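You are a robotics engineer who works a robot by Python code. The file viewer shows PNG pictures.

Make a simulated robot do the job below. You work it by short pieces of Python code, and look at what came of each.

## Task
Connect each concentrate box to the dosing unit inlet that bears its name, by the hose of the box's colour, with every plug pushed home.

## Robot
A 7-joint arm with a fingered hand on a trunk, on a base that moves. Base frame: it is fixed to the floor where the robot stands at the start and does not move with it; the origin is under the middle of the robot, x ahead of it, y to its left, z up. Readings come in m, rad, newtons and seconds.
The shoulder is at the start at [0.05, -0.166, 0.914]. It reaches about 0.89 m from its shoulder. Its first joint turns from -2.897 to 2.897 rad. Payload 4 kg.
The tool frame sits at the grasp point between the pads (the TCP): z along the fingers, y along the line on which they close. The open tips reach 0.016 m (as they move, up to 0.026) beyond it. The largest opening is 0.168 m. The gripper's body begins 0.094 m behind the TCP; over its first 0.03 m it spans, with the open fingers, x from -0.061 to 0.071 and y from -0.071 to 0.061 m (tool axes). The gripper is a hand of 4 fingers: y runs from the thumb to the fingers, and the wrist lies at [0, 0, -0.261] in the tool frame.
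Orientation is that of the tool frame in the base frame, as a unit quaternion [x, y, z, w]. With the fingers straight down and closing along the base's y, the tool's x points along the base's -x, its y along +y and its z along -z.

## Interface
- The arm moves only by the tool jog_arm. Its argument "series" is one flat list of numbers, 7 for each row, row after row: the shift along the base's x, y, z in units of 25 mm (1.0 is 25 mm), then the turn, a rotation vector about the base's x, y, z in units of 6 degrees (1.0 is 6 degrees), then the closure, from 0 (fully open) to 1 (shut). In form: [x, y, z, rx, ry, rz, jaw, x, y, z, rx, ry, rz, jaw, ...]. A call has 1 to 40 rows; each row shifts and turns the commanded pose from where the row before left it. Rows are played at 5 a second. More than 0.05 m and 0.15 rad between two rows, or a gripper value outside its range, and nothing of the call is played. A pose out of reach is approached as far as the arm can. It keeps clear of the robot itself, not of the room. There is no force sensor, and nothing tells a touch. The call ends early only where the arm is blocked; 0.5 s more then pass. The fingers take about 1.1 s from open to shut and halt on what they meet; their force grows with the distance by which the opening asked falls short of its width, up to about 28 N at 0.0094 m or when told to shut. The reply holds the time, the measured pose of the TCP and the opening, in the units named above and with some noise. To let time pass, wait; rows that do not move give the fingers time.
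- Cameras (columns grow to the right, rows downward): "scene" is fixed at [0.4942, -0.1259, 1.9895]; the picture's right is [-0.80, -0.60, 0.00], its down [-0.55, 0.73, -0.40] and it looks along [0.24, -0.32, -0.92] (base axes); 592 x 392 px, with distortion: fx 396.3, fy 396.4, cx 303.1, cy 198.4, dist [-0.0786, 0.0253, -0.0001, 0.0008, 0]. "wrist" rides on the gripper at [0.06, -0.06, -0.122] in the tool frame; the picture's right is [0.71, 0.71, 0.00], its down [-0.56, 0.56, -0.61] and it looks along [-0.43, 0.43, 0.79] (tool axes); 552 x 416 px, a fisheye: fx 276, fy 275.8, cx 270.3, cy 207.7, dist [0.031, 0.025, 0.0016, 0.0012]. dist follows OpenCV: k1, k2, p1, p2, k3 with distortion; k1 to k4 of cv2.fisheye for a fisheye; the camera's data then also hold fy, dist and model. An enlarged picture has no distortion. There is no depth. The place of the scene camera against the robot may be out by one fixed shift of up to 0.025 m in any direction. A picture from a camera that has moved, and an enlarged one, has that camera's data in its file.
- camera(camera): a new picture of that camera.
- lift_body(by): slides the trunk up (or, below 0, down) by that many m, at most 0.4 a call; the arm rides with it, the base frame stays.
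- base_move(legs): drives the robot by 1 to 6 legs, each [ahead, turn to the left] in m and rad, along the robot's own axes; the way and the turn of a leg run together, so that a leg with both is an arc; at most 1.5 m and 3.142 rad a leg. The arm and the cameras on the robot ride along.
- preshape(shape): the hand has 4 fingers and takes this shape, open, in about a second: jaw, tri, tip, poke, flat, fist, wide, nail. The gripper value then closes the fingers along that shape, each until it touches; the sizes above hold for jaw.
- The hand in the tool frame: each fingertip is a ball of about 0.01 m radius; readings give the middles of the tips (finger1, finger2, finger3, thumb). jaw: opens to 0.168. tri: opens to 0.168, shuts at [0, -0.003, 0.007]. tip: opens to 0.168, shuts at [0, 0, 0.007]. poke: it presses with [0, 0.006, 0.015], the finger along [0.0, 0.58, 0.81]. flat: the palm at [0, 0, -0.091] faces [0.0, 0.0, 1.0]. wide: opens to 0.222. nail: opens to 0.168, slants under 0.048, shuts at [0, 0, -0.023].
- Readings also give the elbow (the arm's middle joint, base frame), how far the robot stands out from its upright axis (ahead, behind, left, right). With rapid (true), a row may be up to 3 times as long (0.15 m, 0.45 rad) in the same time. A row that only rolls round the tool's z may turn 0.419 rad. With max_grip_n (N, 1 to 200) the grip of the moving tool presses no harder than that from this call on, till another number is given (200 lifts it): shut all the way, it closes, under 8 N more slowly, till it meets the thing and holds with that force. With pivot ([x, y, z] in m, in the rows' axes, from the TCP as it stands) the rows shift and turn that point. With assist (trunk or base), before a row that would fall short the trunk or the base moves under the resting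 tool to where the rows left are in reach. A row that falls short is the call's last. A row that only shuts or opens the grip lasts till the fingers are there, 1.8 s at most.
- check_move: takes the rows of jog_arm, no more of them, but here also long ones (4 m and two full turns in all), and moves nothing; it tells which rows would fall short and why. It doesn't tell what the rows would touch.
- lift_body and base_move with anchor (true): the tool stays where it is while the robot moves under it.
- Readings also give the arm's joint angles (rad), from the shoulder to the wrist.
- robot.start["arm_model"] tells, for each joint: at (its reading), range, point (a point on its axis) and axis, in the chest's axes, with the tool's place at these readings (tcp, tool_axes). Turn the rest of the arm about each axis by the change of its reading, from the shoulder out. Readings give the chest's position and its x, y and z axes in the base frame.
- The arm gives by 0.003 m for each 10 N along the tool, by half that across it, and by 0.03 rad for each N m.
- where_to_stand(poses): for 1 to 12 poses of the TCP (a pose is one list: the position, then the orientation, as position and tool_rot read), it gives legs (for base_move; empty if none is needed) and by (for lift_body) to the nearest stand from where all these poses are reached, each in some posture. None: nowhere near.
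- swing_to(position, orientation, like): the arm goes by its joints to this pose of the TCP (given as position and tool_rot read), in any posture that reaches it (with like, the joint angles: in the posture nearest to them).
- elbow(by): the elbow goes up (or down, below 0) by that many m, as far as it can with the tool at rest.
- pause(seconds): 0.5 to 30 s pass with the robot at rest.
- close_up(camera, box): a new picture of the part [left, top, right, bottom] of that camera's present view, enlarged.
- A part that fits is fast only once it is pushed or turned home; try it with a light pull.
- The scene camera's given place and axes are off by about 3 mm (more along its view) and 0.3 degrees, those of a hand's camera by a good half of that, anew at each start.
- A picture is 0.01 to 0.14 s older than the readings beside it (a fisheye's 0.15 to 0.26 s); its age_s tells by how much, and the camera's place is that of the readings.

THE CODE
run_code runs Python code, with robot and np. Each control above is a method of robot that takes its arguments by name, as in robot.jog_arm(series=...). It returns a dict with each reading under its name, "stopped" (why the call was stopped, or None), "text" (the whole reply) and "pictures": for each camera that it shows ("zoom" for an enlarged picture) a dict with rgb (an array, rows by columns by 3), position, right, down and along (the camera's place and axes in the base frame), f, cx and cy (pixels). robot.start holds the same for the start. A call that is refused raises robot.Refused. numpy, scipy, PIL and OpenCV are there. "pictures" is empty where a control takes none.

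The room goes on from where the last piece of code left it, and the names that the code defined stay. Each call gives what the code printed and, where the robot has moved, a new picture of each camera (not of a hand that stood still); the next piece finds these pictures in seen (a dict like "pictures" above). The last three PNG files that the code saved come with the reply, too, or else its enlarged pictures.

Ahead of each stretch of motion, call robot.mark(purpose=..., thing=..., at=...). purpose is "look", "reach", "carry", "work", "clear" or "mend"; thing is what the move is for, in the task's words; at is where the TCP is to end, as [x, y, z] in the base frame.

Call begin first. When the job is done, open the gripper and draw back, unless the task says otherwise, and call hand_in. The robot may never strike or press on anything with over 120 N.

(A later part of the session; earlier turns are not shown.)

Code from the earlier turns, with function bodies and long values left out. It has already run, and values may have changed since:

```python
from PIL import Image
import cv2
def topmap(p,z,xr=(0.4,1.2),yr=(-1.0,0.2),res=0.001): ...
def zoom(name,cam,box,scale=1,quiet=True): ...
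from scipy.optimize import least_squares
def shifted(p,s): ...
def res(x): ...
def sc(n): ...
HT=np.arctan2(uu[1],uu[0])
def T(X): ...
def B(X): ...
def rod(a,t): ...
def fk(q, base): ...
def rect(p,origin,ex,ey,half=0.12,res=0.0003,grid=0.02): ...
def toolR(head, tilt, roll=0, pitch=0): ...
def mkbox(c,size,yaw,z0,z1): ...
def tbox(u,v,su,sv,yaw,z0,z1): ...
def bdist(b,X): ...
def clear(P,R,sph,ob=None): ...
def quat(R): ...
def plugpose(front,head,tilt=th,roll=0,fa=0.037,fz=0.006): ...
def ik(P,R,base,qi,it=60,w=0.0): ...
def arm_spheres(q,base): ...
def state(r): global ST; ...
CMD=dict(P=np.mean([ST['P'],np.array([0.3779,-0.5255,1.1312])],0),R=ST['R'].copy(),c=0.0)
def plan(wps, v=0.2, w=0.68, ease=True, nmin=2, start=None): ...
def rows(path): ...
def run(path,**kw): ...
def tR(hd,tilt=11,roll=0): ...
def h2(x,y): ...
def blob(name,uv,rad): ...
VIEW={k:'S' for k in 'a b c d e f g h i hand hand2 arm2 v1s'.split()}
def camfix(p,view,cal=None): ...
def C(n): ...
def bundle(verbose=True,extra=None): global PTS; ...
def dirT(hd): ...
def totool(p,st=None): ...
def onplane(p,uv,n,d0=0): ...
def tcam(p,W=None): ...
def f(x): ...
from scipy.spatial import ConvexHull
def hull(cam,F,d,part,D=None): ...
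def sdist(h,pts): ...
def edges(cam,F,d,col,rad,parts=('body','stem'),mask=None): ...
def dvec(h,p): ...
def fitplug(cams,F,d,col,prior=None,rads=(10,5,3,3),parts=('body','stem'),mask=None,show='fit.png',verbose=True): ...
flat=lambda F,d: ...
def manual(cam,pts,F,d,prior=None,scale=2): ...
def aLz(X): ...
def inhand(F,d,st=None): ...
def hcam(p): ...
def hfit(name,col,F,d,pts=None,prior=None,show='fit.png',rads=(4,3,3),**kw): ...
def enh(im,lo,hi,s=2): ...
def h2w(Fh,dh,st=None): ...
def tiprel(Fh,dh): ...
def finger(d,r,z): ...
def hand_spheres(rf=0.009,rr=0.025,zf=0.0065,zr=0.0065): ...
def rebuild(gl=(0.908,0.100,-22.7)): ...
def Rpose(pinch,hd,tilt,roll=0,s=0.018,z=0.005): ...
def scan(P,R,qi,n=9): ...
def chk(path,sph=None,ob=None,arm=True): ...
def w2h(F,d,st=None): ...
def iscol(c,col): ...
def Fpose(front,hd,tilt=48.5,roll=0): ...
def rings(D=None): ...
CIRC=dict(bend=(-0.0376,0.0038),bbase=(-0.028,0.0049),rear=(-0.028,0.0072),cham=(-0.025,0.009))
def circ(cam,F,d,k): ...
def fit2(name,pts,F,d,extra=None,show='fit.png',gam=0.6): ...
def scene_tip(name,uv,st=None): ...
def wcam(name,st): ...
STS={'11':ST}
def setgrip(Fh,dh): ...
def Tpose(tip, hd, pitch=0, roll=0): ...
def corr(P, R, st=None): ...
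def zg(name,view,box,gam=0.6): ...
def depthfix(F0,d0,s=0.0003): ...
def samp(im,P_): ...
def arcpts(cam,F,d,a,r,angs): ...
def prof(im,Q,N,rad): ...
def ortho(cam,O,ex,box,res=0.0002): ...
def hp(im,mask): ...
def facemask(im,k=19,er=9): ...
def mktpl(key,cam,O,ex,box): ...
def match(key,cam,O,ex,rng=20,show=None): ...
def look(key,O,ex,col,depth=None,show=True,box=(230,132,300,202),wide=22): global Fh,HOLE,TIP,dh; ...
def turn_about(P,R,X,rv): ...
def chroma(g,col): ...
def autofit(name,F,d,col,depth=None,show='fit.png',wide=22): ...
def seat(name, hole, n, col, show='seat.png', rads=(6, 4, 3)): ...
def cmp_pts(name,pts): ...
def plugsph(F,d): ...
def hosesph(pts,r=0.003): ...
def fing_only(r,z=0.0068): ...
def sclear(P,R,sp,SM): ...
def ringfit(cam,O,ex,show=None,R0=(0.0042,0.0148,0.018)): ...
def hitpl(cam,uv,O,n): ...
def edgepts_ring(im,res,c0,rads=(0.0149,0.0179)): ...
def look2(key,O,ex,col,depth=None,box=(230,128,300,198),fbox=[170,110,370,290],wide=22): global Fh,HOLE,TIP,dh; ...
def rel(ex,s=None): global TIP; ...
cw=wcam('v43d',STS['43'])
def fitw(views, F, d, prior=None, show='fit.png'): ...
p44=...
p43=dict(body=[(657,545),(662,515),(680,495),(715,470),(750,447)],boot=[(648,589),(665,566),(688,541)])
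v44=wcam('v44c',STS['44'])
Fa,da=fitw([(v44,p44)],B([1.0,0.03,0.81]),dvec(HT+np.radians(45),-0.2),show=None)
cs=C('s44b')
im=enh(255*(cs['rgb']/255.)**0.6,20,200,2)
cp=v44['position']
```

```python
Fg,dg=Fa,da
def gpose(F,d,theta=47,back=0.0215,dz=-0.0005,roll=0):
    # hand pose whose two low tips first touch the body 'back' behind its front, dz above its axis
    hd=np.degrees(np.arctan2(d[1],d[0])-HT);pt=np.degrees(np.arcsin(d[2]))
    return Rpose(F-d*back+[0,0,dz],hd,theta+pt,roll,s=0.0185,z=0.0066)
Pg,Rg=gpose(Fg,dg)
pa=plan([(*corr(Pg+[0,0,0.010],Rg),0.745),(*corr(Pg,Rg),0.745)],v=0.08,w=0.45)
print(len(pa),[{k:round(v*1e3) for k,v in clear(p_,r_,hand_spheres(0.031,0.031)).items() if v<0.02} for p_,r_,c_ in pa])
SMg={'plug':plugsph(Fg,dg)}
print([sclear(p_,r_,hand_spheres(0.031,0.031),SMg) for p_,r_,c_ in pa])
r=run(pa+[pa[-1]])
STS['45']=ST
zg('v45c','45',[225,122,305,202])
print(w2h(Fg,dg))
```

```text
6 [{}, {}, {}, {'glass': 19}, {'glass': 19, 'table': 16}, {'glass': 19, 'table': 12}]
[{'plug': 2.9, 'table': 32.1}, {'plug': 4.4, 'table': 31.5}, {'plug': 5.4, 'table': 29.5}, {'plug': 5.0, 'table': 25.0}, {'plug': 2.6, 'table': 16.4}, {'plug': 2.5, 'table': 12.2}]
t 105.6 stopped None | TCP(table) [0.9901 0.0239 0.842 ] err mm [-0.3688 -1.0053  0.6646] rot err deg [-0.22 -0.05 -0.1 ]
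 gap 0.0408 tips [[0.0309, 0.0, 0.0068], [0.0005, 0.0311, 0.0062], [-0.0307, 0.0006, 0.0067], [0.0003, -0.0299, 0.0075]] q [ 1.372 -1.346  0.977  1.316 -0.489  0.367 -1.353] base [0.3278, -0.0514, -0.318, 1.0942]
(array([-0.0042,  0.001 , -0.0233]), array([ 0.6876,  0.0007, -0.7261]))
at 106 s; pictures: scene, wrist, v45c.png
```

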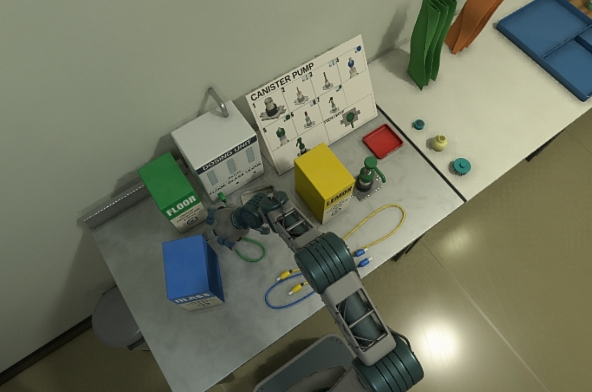

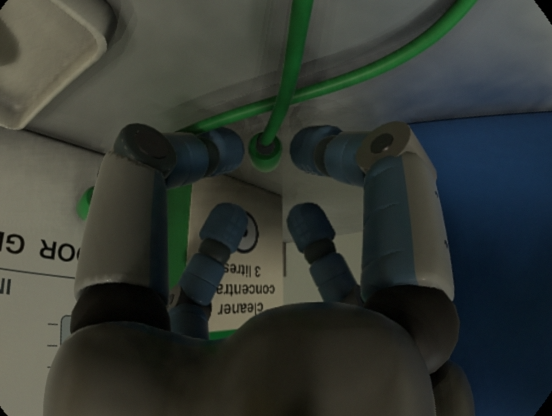

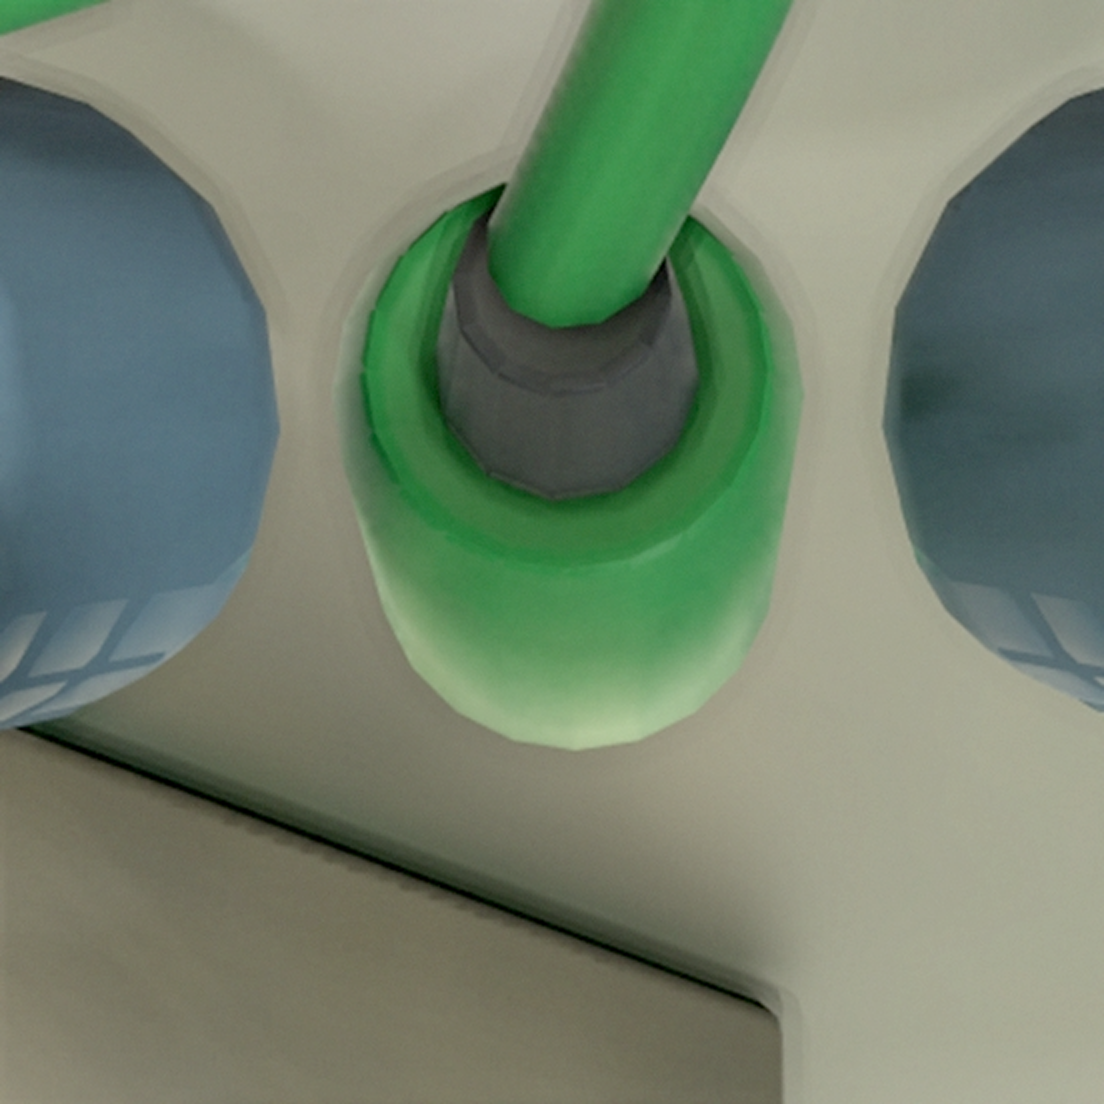

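```python
p45=dict(body=[(344,440),(362,520),(385,610),(412,665),(455,712),(510,740),(575,750),(640,740),(697,712),(740,665),(768,612),(790,490),(802,395),(790,315),(755,250),(700,198),(345,320),(380,250),(435,200)],
  bbase=[(437,365),(448,420),(488,474),(557,498),(625,487),(678,445),(698,380)],bend=[(455,285),(465,335),(500,374),(555,393),(615,383),(658,345),(673,295)])
v45=wcam('v45c',STS['45'])
Fb,db=fitw([(v45,p45)],Fg,dg,show=None)
Fg,dg=fitw([(v45,p45),(v44,p44)],Fg,dg)
for F_,d_ in((Fb,db),(Fg,dg)):
    Fh,dh=w2h(F_,d_);print(Fh*1e3,np.degrees(np.arcsin(dh[2])),np.degrees(np.arctan2(dh[1],dh[0])));tiprel(Fh,dh)
    v=np.array([-0.0185,0,-0.0066])-Fh;n_=np.array([-dh[2],0,dh[0]]);print('at contact: along %.1f above %.1f'%(v@dh*1e3,v@n_*1e3))
```

```text
front [0.9967 0.031  0.8181] rear [0.9783 0.0108 0.824 ] heading 47.6 pitch -12.4 res [-3.8 -1.7 -0.6 -0.4  0.9  0.6 -0.   0.1  0.8 -0.7  0.  -1.  -2.  -0.7  0.3  1.4  0.1  1.8  1.5 -0.2 -0.6  1.  -0.   0.7  1.6 -0.7 -0.2  0.6 -0.
 -0.6  0.4  0.7 -0.4]
front [0.9932 0.0277 0.822 ] rear [0.9749 0.0073 0.8279] heading 48.2 pitch -12.2 res [-11.3 -10.7  -6.9 -11.1 -15.9 -20.9 -24.4 -24.8 -22.2 -19.6 -13.6 -11.9  -8.1  -0.4   5.6  10.8   2.5   9.3  12.3  -0.1  -8.8 -16.  -21.8 -19.2
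 -11.4  -4.1  -1.9  -9.5 -17.2 -20.9 -16.5  -8.6  -1.3  -1.9   0.7   3.    4.4   5.    4.    1.2   0.1  -4.8  -6.3  -7.   -8.8 -11.2 -12.8 -14.4
 -12.6  -8.7  -4.9  -0.5   2.6   3.6   3.    2.6   0.2  -2.5  -1.4  -0.4   1.    1.3   0.2]
[ -5.9957  -0.0983 -25.1165] -47.753589365780265 -0.12537434664253638
along -24.3 perp [ 0.4 21.9  0.4]
along 4.5 perp [24.6 22.4 22.3]
along 5.3 perp [ 24.6 -21.2  22.3]
along -23.3 perp [  0.3 -20.9   0.3]
at contact: along -22.1 above 3.2
[ -7.5902   0.3184 -19.1108] -47.609411566869134 0.770587317220299
along -18.5 perp [-1.8 21.7 -1.4]
along 10.4 perp [22.2 21.9 20.6]
along 10.7 perp [ 22.5 -21.7  20.3]
along -18.0 perp [ -1.6 -21.1  -1.7]
at contact: along -16.6 above 0.4
at 106 s; pictures: fit.png
```

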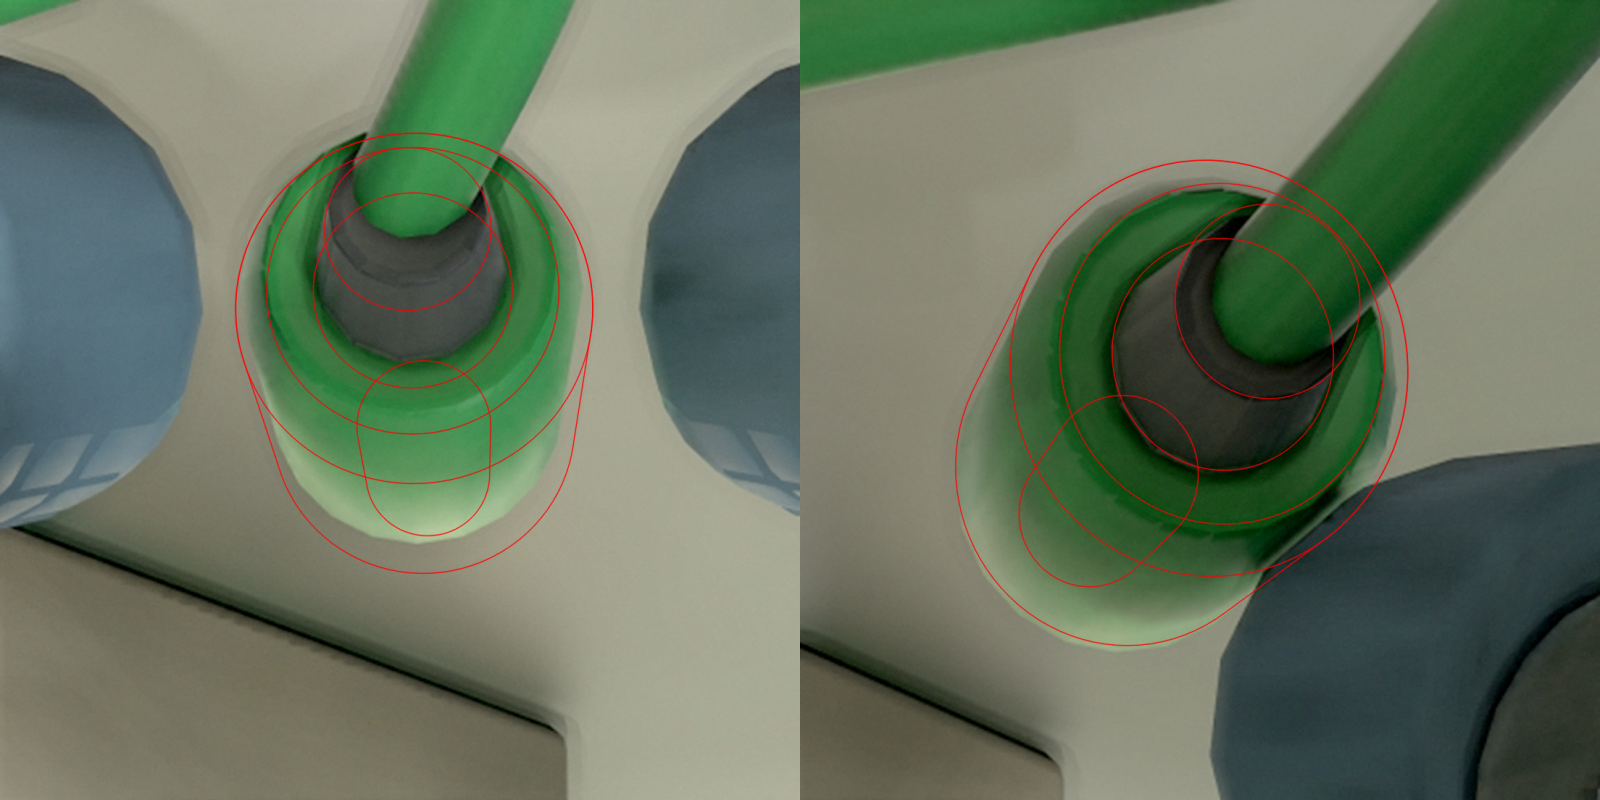

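```python
Fg,dg=Fb,db
Pg,Rg=gpose(Fg,dg,theta=47.7,back=0.022,dz=-0.001)
pa=plan([(*corr(Pg,Rg),0.785)],v=0.05,w=0.3)
r=run(pa+[pa[-1]],max_grip_n=14)
STS['46']=ST
zg('v46c','46',[225,122,305,202])
Fh,dh=w2h(Fg,dg)
Fh,dh=autofit('v46c',Fh,dh,'g',show='fit.png');tiprel(Fh,dh)
v=np.array([-0.0185,0,-0.0066])-Fh;n_=np.array([-dh[2],0,dh[0]]);print('at contact: along %.1f above %.1f'%(v@dh*1e3,v@n_*1e3))
```

```text
t 106.8 stopped None | TCP(table) [0.9898 0.0236 0.8373] err mm [-0.3783 -0.8477  0.1181] rot err deg [-0.24 -0.02  0.12]
 gap 0.0356 tips [[0.027, 0.0, 0.0072], [-0.0005, 0.0274, 0.0069], [-0.0264, 0.0005, 0.0069], [0.0003, -0.0284, 0.0062]] q [ 1.37  -1.346  0.988  1.316 -0.487  0.358 -1.358] base [0.3278, -0.0514, -0.318, 1.0942]
v46c front [  5.2 -10.2  -7.4] tip [ 18.4 -14.2  -9.5] yaw -16.7 pitch -8.8 rms 1.16 [30, 0]
along -31.4 perp [ 5.4 20.4 -4.6]
along 5.4 perp [ 9.5 30.8  1.3]
along 15.3 perp [-0.7 -3.7  2.8]
along -21.6 perp [ -5.1 -15.8  -2.1]
at contact: along -25.5 above -2.9
at 107 s; pictures: scene, wrist, v46c.png, fit.png
```

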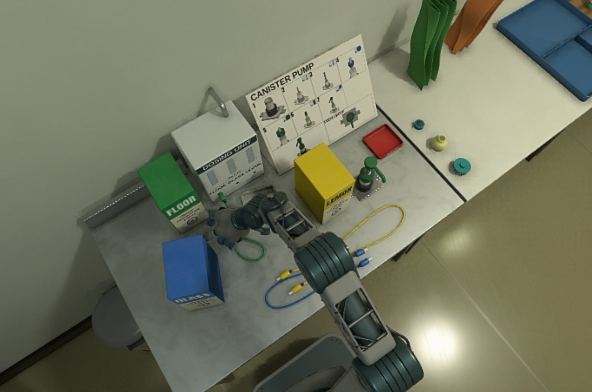

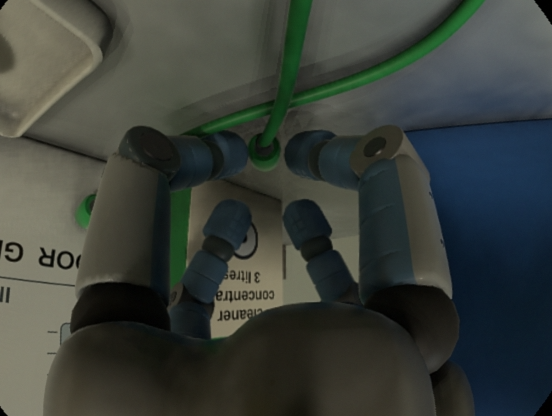

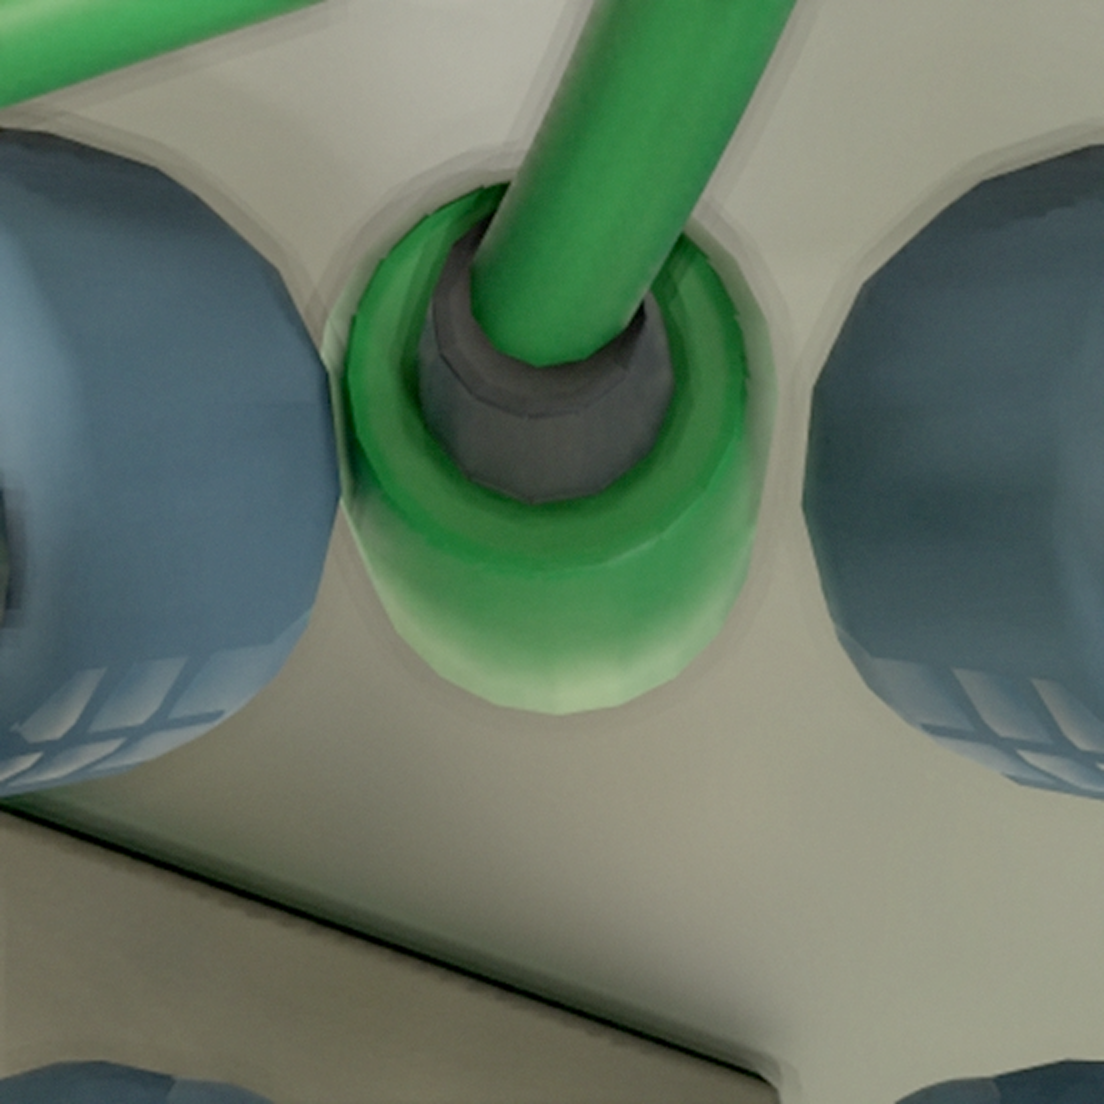

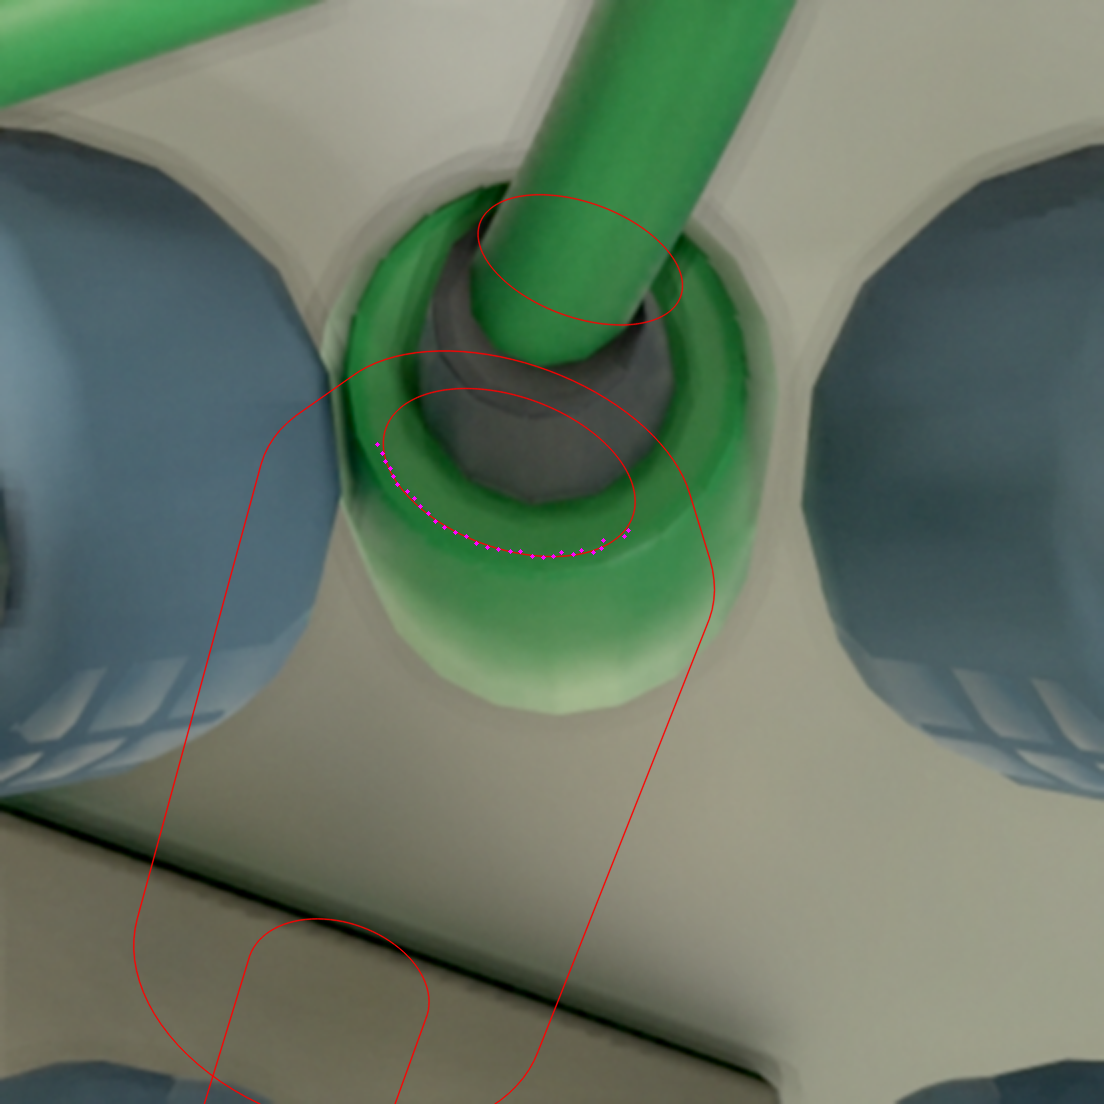

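```python
p46=dict(body=[(365,560),(395,630),(437,675),(492,703),(555,715),(618,705),(673,677),(717,630),(748,550),(772,440),(777,385),(765,315),(730,250),(323,320),(358,250),(415,200)],
  bbase=[(418,370),(428,425),(468,478),(538,503),(605,492),(657,448),(676,385)],bend=[(432,305),(442,355),(478,398),(532,416),(592,405),(635,365),(650,320)])
v46=wcam('v46c',STS['46'])
Fg,dg=fitw([(v46,p46)],Fg,dg)
def contact(Fh,dh):
    v=np.array([-0.0185,0,-0.0066])-Fh;n_=np.array([-dh[2],0,dh[0]]);print('hand frame',(Fh*1e3).round(1),'theta %.1f yaw %.1f'%(-np.degrees(np.arcsin(dh[2])),np.degrees(np.arctan2(dh[1],dh[0]))),'| at contact: along %.1f above %.1f'%(v@dh*1e3,v@n_*1e3))
Fh,dh=w2h(Fg,dg);contact(Fh,dh);tiprel(Fh,dh)
print(T(Fg+dg*0.014),(ST['P']+ST['tips']@ST['R'].T)[:,2])
zg('v46a','46',[150,0,400,200])
```

```text
front [0.998  0.0311 0.8108] rear [0.9799 0.0112 0.8185] heading 47.5 pitch -16.0 res [-2.8 -1.   0.  -0.3  0.6  0.6  0.7 -0.4 -1.8 -1.6 -1.4 -0.6 -0.1  1.4  2.3  0.4 -1.3 -0.9  0.1 -0.1  1.6  2.5  0.8  0.7  0.4  0.2 -0.9 -0.1  0.5
  0.9]
hand frame [ -6.3  -1.1 -28. ] theta 51.3 yaw -0.5 | at contact: along -24.4 above 3.8
along -24.3 perp [ 2.4 20.1  1.8]
along -0.3 perp [26.2 20.1 20.9]
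along -0.6 perp [ 25.7 -17.2  20.7]
along -25.7 perp [  2.  -18.9   1.8]
[1.0071 0.041  0.8069] [0.8204 0.8431 0.8427 0.8205]
at 107 s; pictures: fit.png, v46a.png
```

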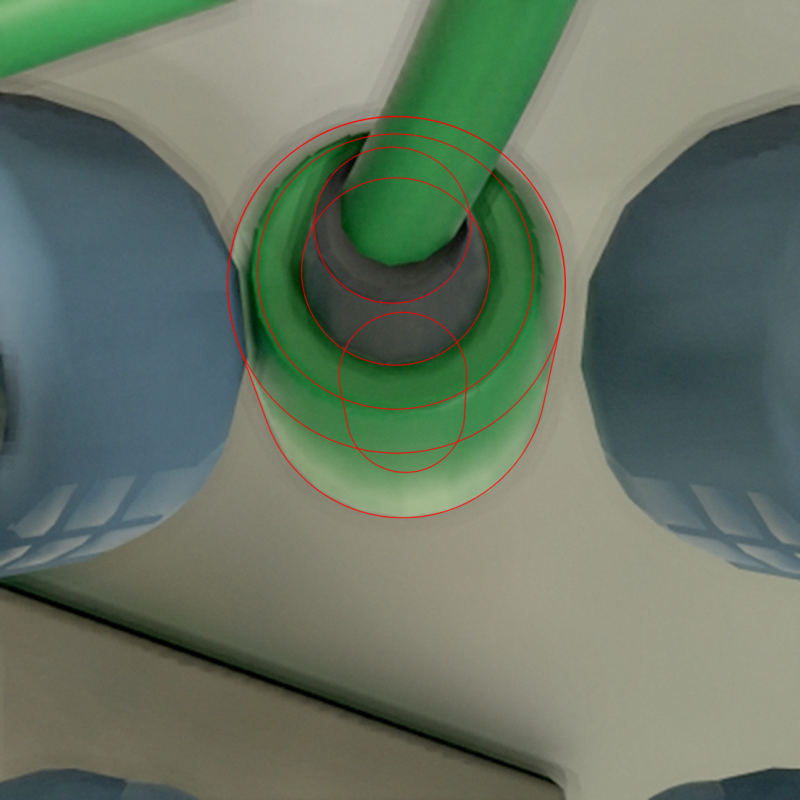

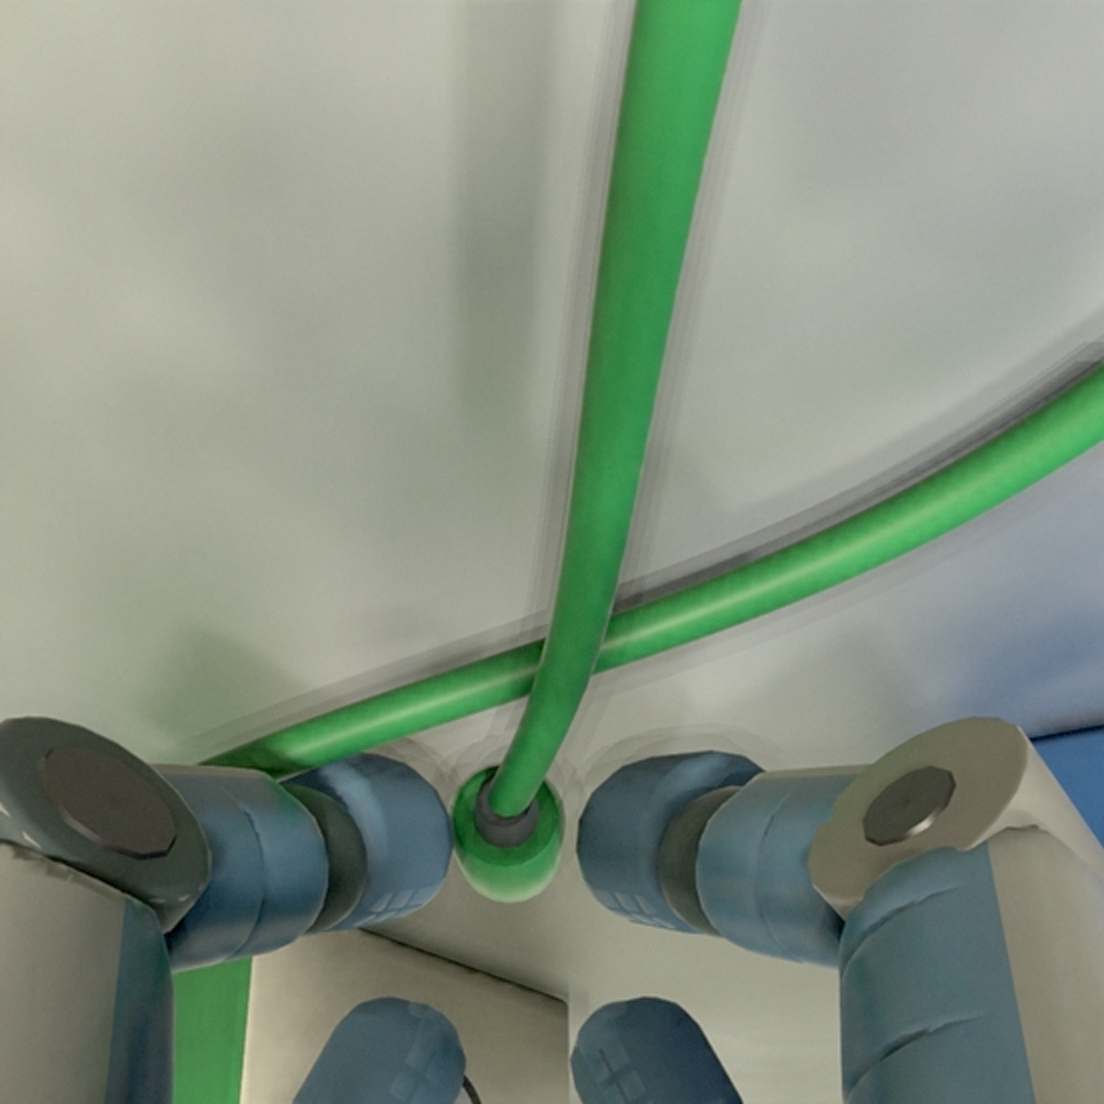

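```python
Pn=CMD['P']+[0,0,-0.006]+dirT(47.5)*0.0022+dirT(47.5-90)*0.0009
pa=plan([(Pn,CMD['R'],0.785)],v=0.04,w=0.3)
r=run(pa+[pa[-1]])
STS['47']=ST
zg('v47c','47',[225,122,305,202])
Fh,dh=autofit('v47c',Fh+np.array([0.001,0.001,0.004]),dvec(0,np.radians(-47)),'g',show='fit.png',wide=30);tiprel(Fh,dh);contact(Fh,dh)
print((ST['P']+ST['tips']@ST['R'].T)[:,2],T(h2w(Fh,dh)[0]))
```

```text
t 107.7 stopped None | TCP(table) [0.9932 0.0246 0.8314] err mm [ 0.8292 -0.8675  0.2181] rot err deg [-0.28 -0.22 -0.06]
 gap 0.035 tips [[0.027, 0.0, 0.0072], [-0.0006, 0.0276, 0.0075], [-0.0264, 0.0005, 0.0069], [0.0003, -0.0284, 0.0062]] q [ 1.361 -1.337  1.004  1.309 -0.483  0.351 -1.361] base [0.3278, -0.0514, -0.318, 1.0942]
v47c front [ -4.   -0.2 -23.1] tip [  5.9   0.3 -33. ] yaw 3.3 pitch -45.1 rms 0.56 [33, 29]
along -21.1 perp [-0.2 20.2  0.9]
along 6.6 perp [19.2 19.1 20.3]
along 4.0 perp [ 20.1 -18.2  19. ]
along -24.3 perp [  0.8 -18.6  -0.3]
hand frame [ -4.   -0.2 -23.1] theta 45.1 yaw 3.3 | at contact: along -21.9 above 1.3
[0.8144 0.8368 0.8369 0.8146] [1.0002 0.0319 0.8103]
at 108 s; pictures: scene, wrist, v47c.png, fit.png
```

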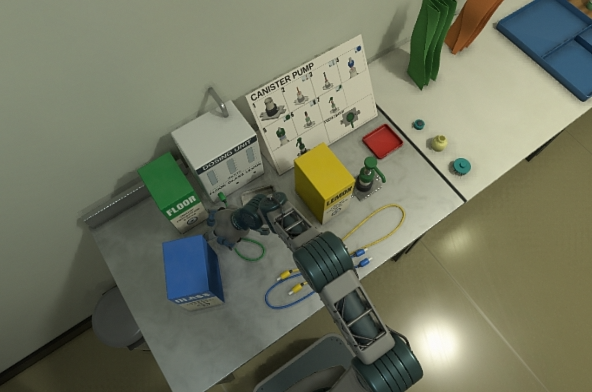

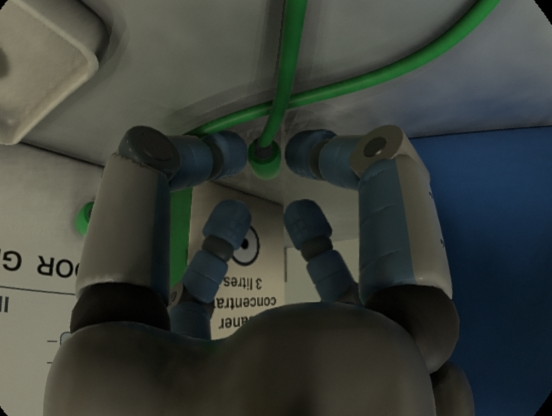

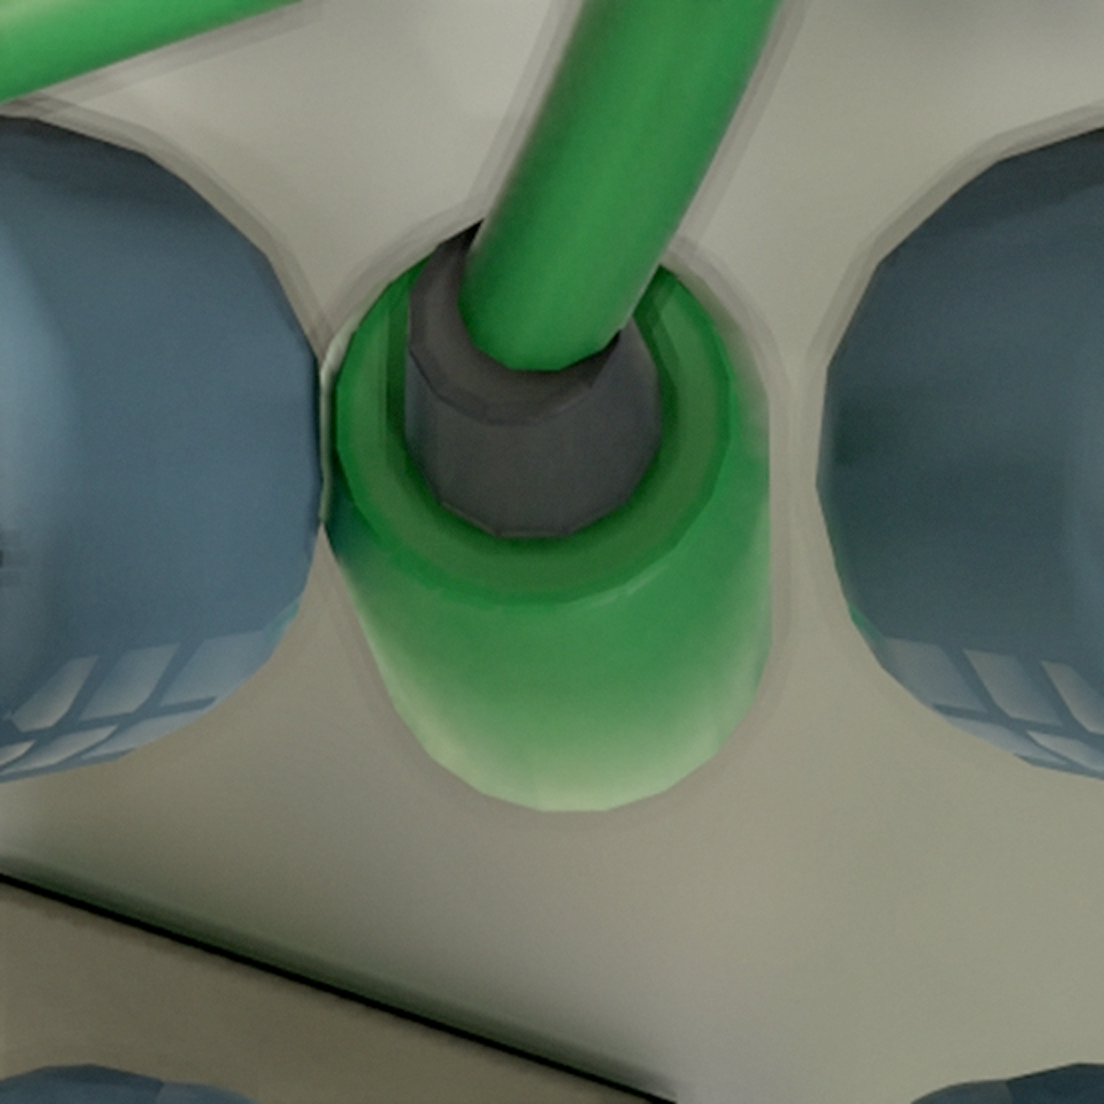

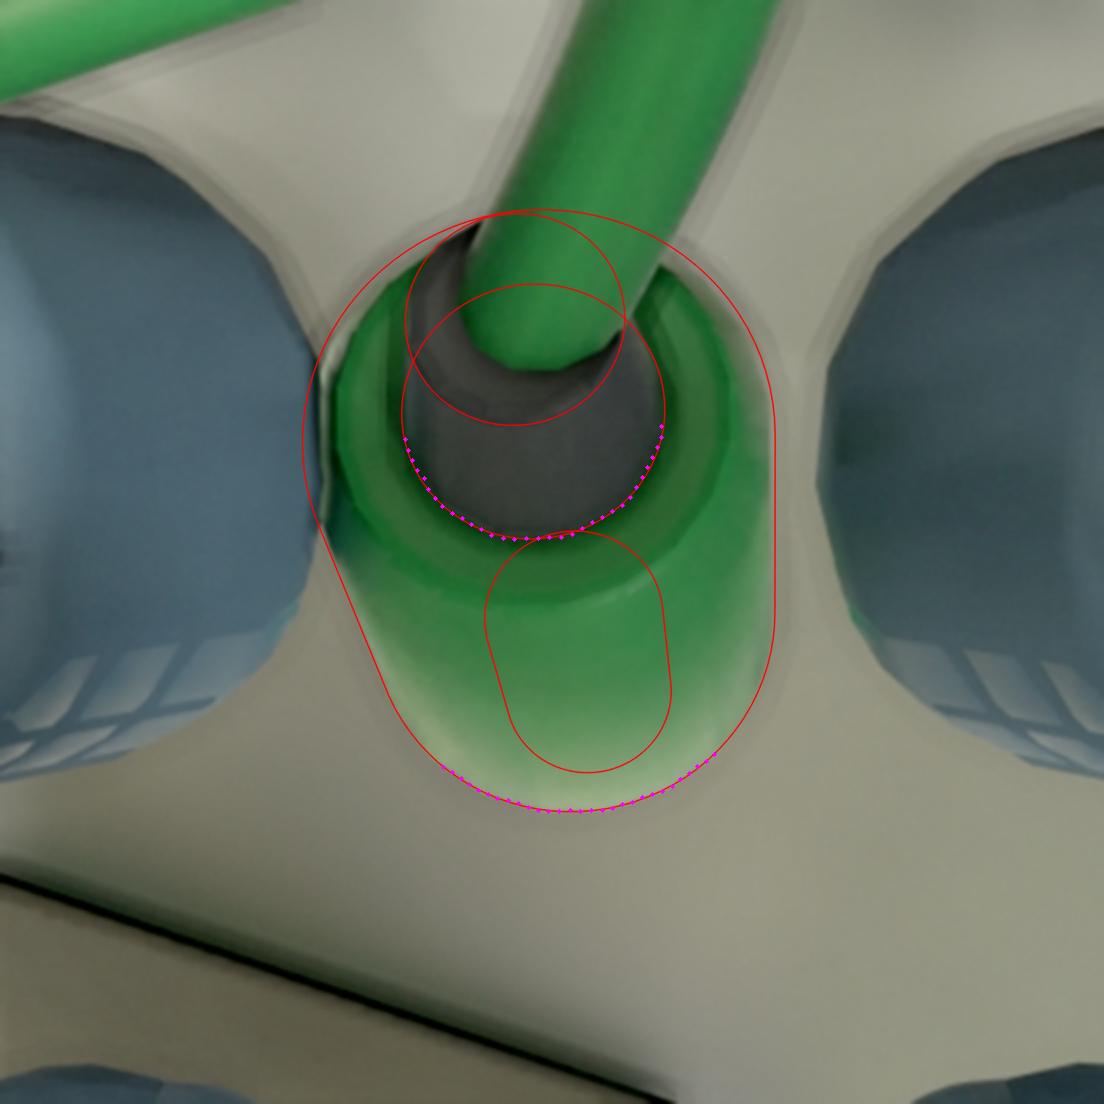

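```python
P0,R0=CMD['P'].copy(),CMD['R'].copy();rt=dirT(47.5-90)*0.0005
pa=[(P0+rt+[0,0,z_],R0,c_) for z_,c_ in((-0.0028,0.785),(-0.004,0.805),(-0.0045,0.83),(-0.0045,0.875),(-0.0045,0.875))]
r=run(pa,max_grip_n=14)
STS['48']=ST
zg('v48c','48',[225,122,305,202])
Fh,dh=autofit('v48c',Fh+np.array([0.002,0,0.003]),dvec(0,np.radians(-44)),'g',show='fit.png',wide=30);tiprel(Fh,dh)
print((ST['P']+ST['tips']@ST['R'].T)[:,2],T(h2w(Fh,dh)[0]),np.linalg.norm(ST['tips'][0]-ST['tips'][3]))
```

```text
t 109.1 stopped None | TCP(table) [0.9933 0.024  0.8264] err mm [ 0.5522 -1.131  -0.2819] rot err deg [-0.35 -0.12  0.08]
 gap 0.0313 tips [[0.0213, -0.0001, 0.0041], [-0.0003, 0.0097, -0.0001], [-0.0098, -0.0002, -0.0005], [0.0007, -0.0223, 0.0052]] q [ 1.358 -1.333  1.014  1.307 -0.482  0.344 -1.368] base [0.3278, -0.0514, -0.318, 1.0942]
v48c front [  0.    0.5 -18.8] tip [ 10.3   1.  -28.3] yaw 2.8 pitch -42.6 rms 0.63 [33, 29]
along -20.6 perp [-0.  15.3  0.8]
along -7.4 perp [12.5  6.4 13.9]
along -8.4 perp [12.9 -7.2 13.6]
along -21.7 perp [ -0.3 -15.   -1.1]
[0.8143 0.8306 0.8307 0.8128] [1.0003 0.0324 0.8111] 0.03030528006800135
at 109 s; pictures: scene, wrist, v48c.png, fit.png
```

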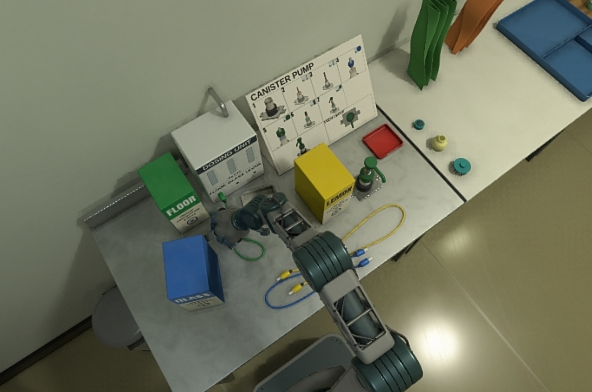

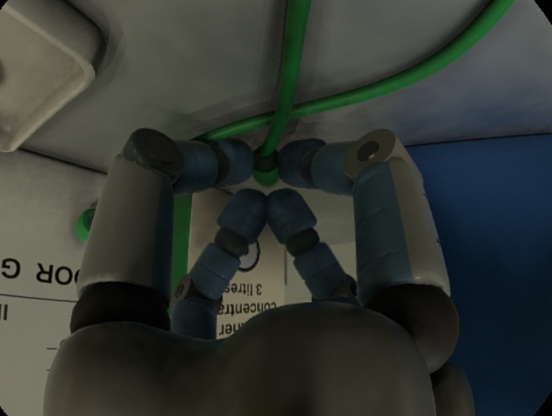

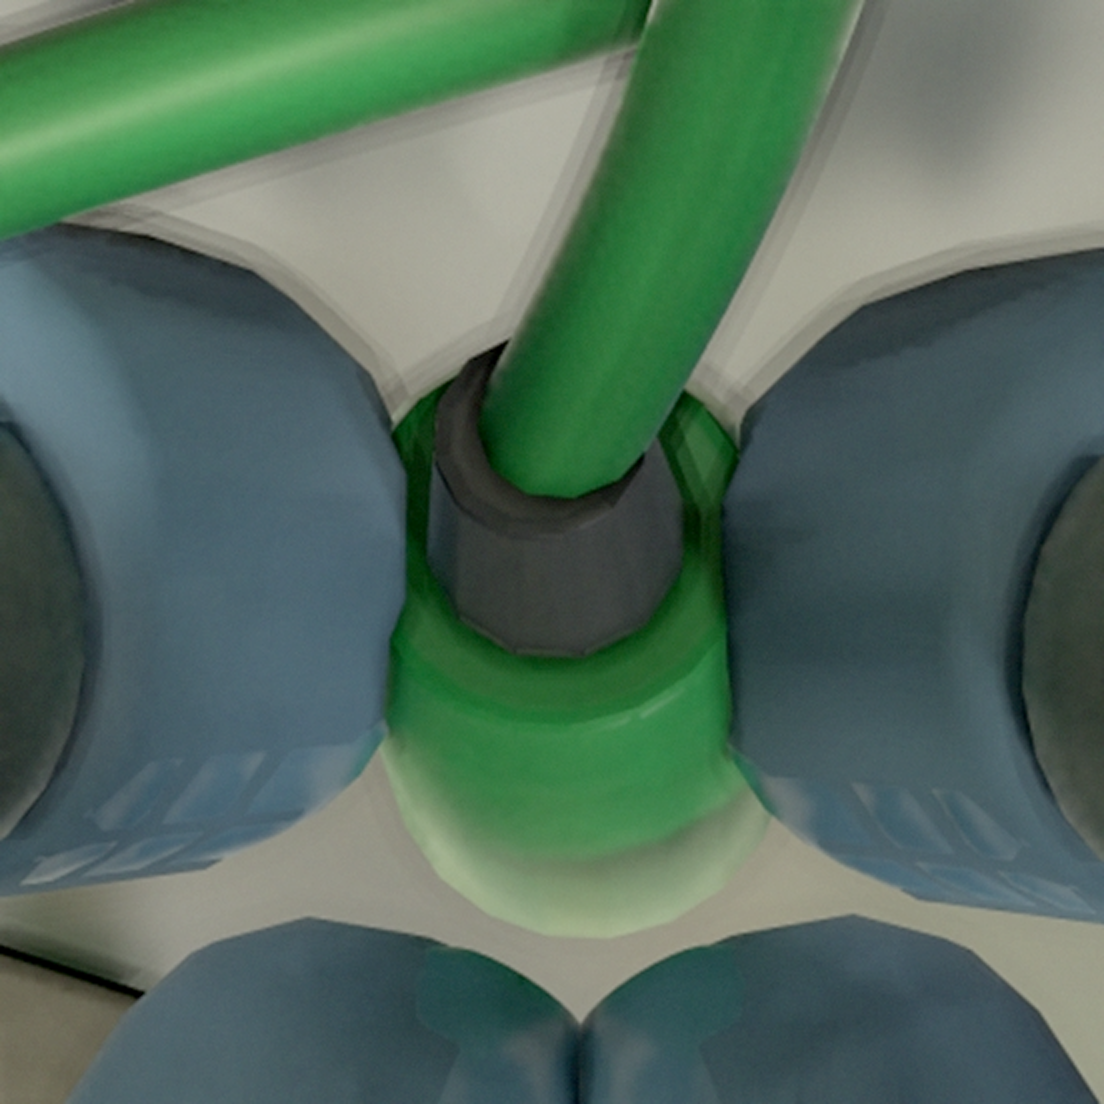

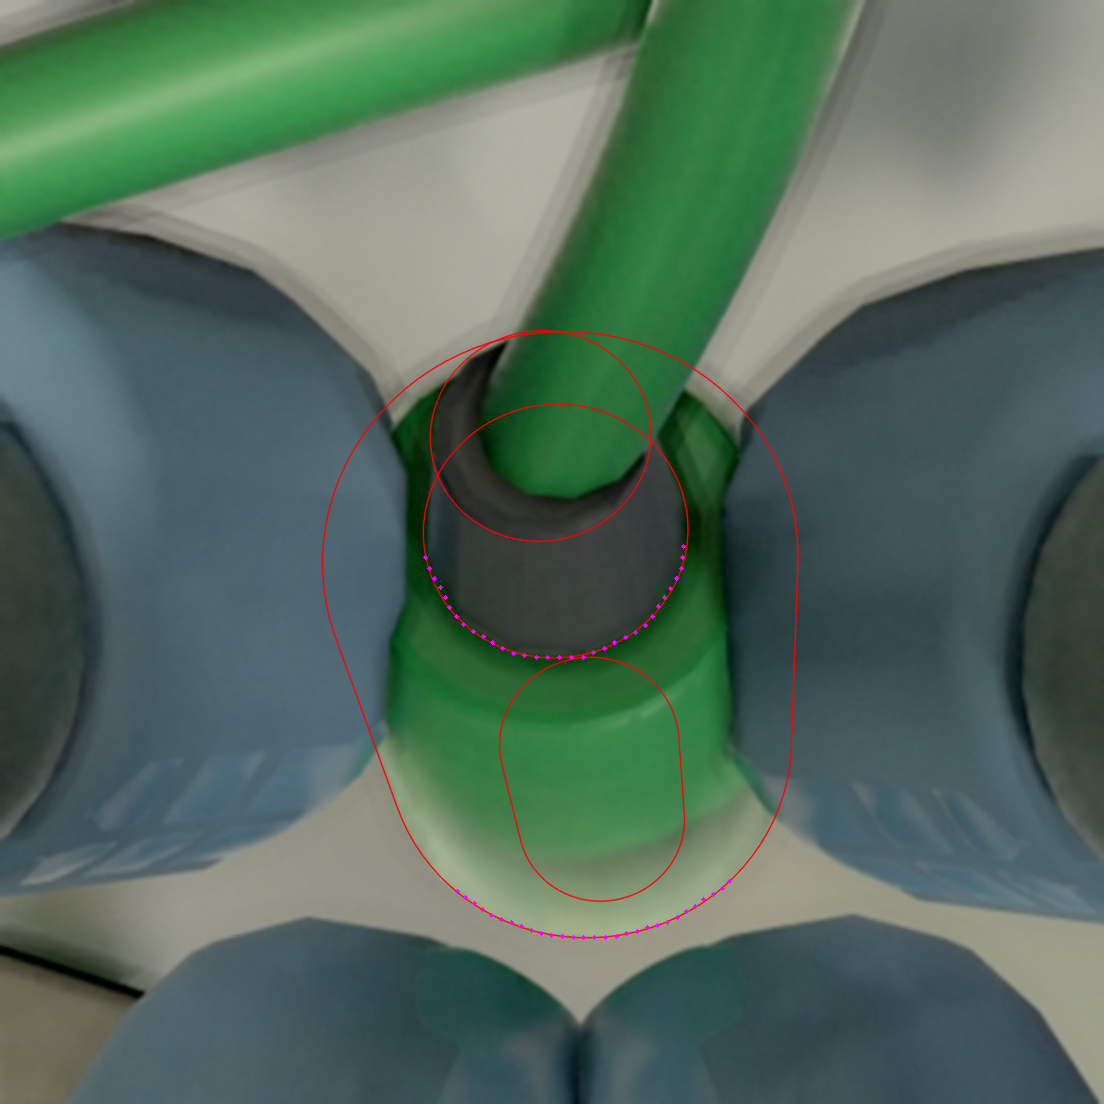

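```python
p48=dict(body=[(386,760),(405,818),(435,868),(492,917),(562,938),(633,932),(700,900),(750,848),(768,818)],
  bbase=[(428,525),(432,565),(463,622),(520,654),(586,655),(645,625),(678,570),(683,520)],bend=[(436,440),(447,480),(480,518),(535,535),(590,525),(630,488)])
Fx,dx=fit2('v48c',p48,Fh,dh);tiprel(Fx,dx)
```

```text
front [  3.2   0.3 -23.3] tip [ 13.7   0.8 -32.6] yaw 2.6 pitch -41.4 res [-0.6 -0.5 -0.5  0.4  0.4 -0.1 -0.6 -0.8 -0.2  0.5  0.2  1.   1.1  1.3  1.5  0.4  0.2  0.2 -0.5 -0.5 -1.  -0.4 -0.7]
along -26.0 perp [ 1.1 15.5  2.1]
along -12.4 perp [13.2  6.7 15.2]
along -13.3 perp [13.6 -7.  15. ]
along -27.1 perp [  0.8 -14.7   0.2]
at 109 s; pictures: fit.png
```

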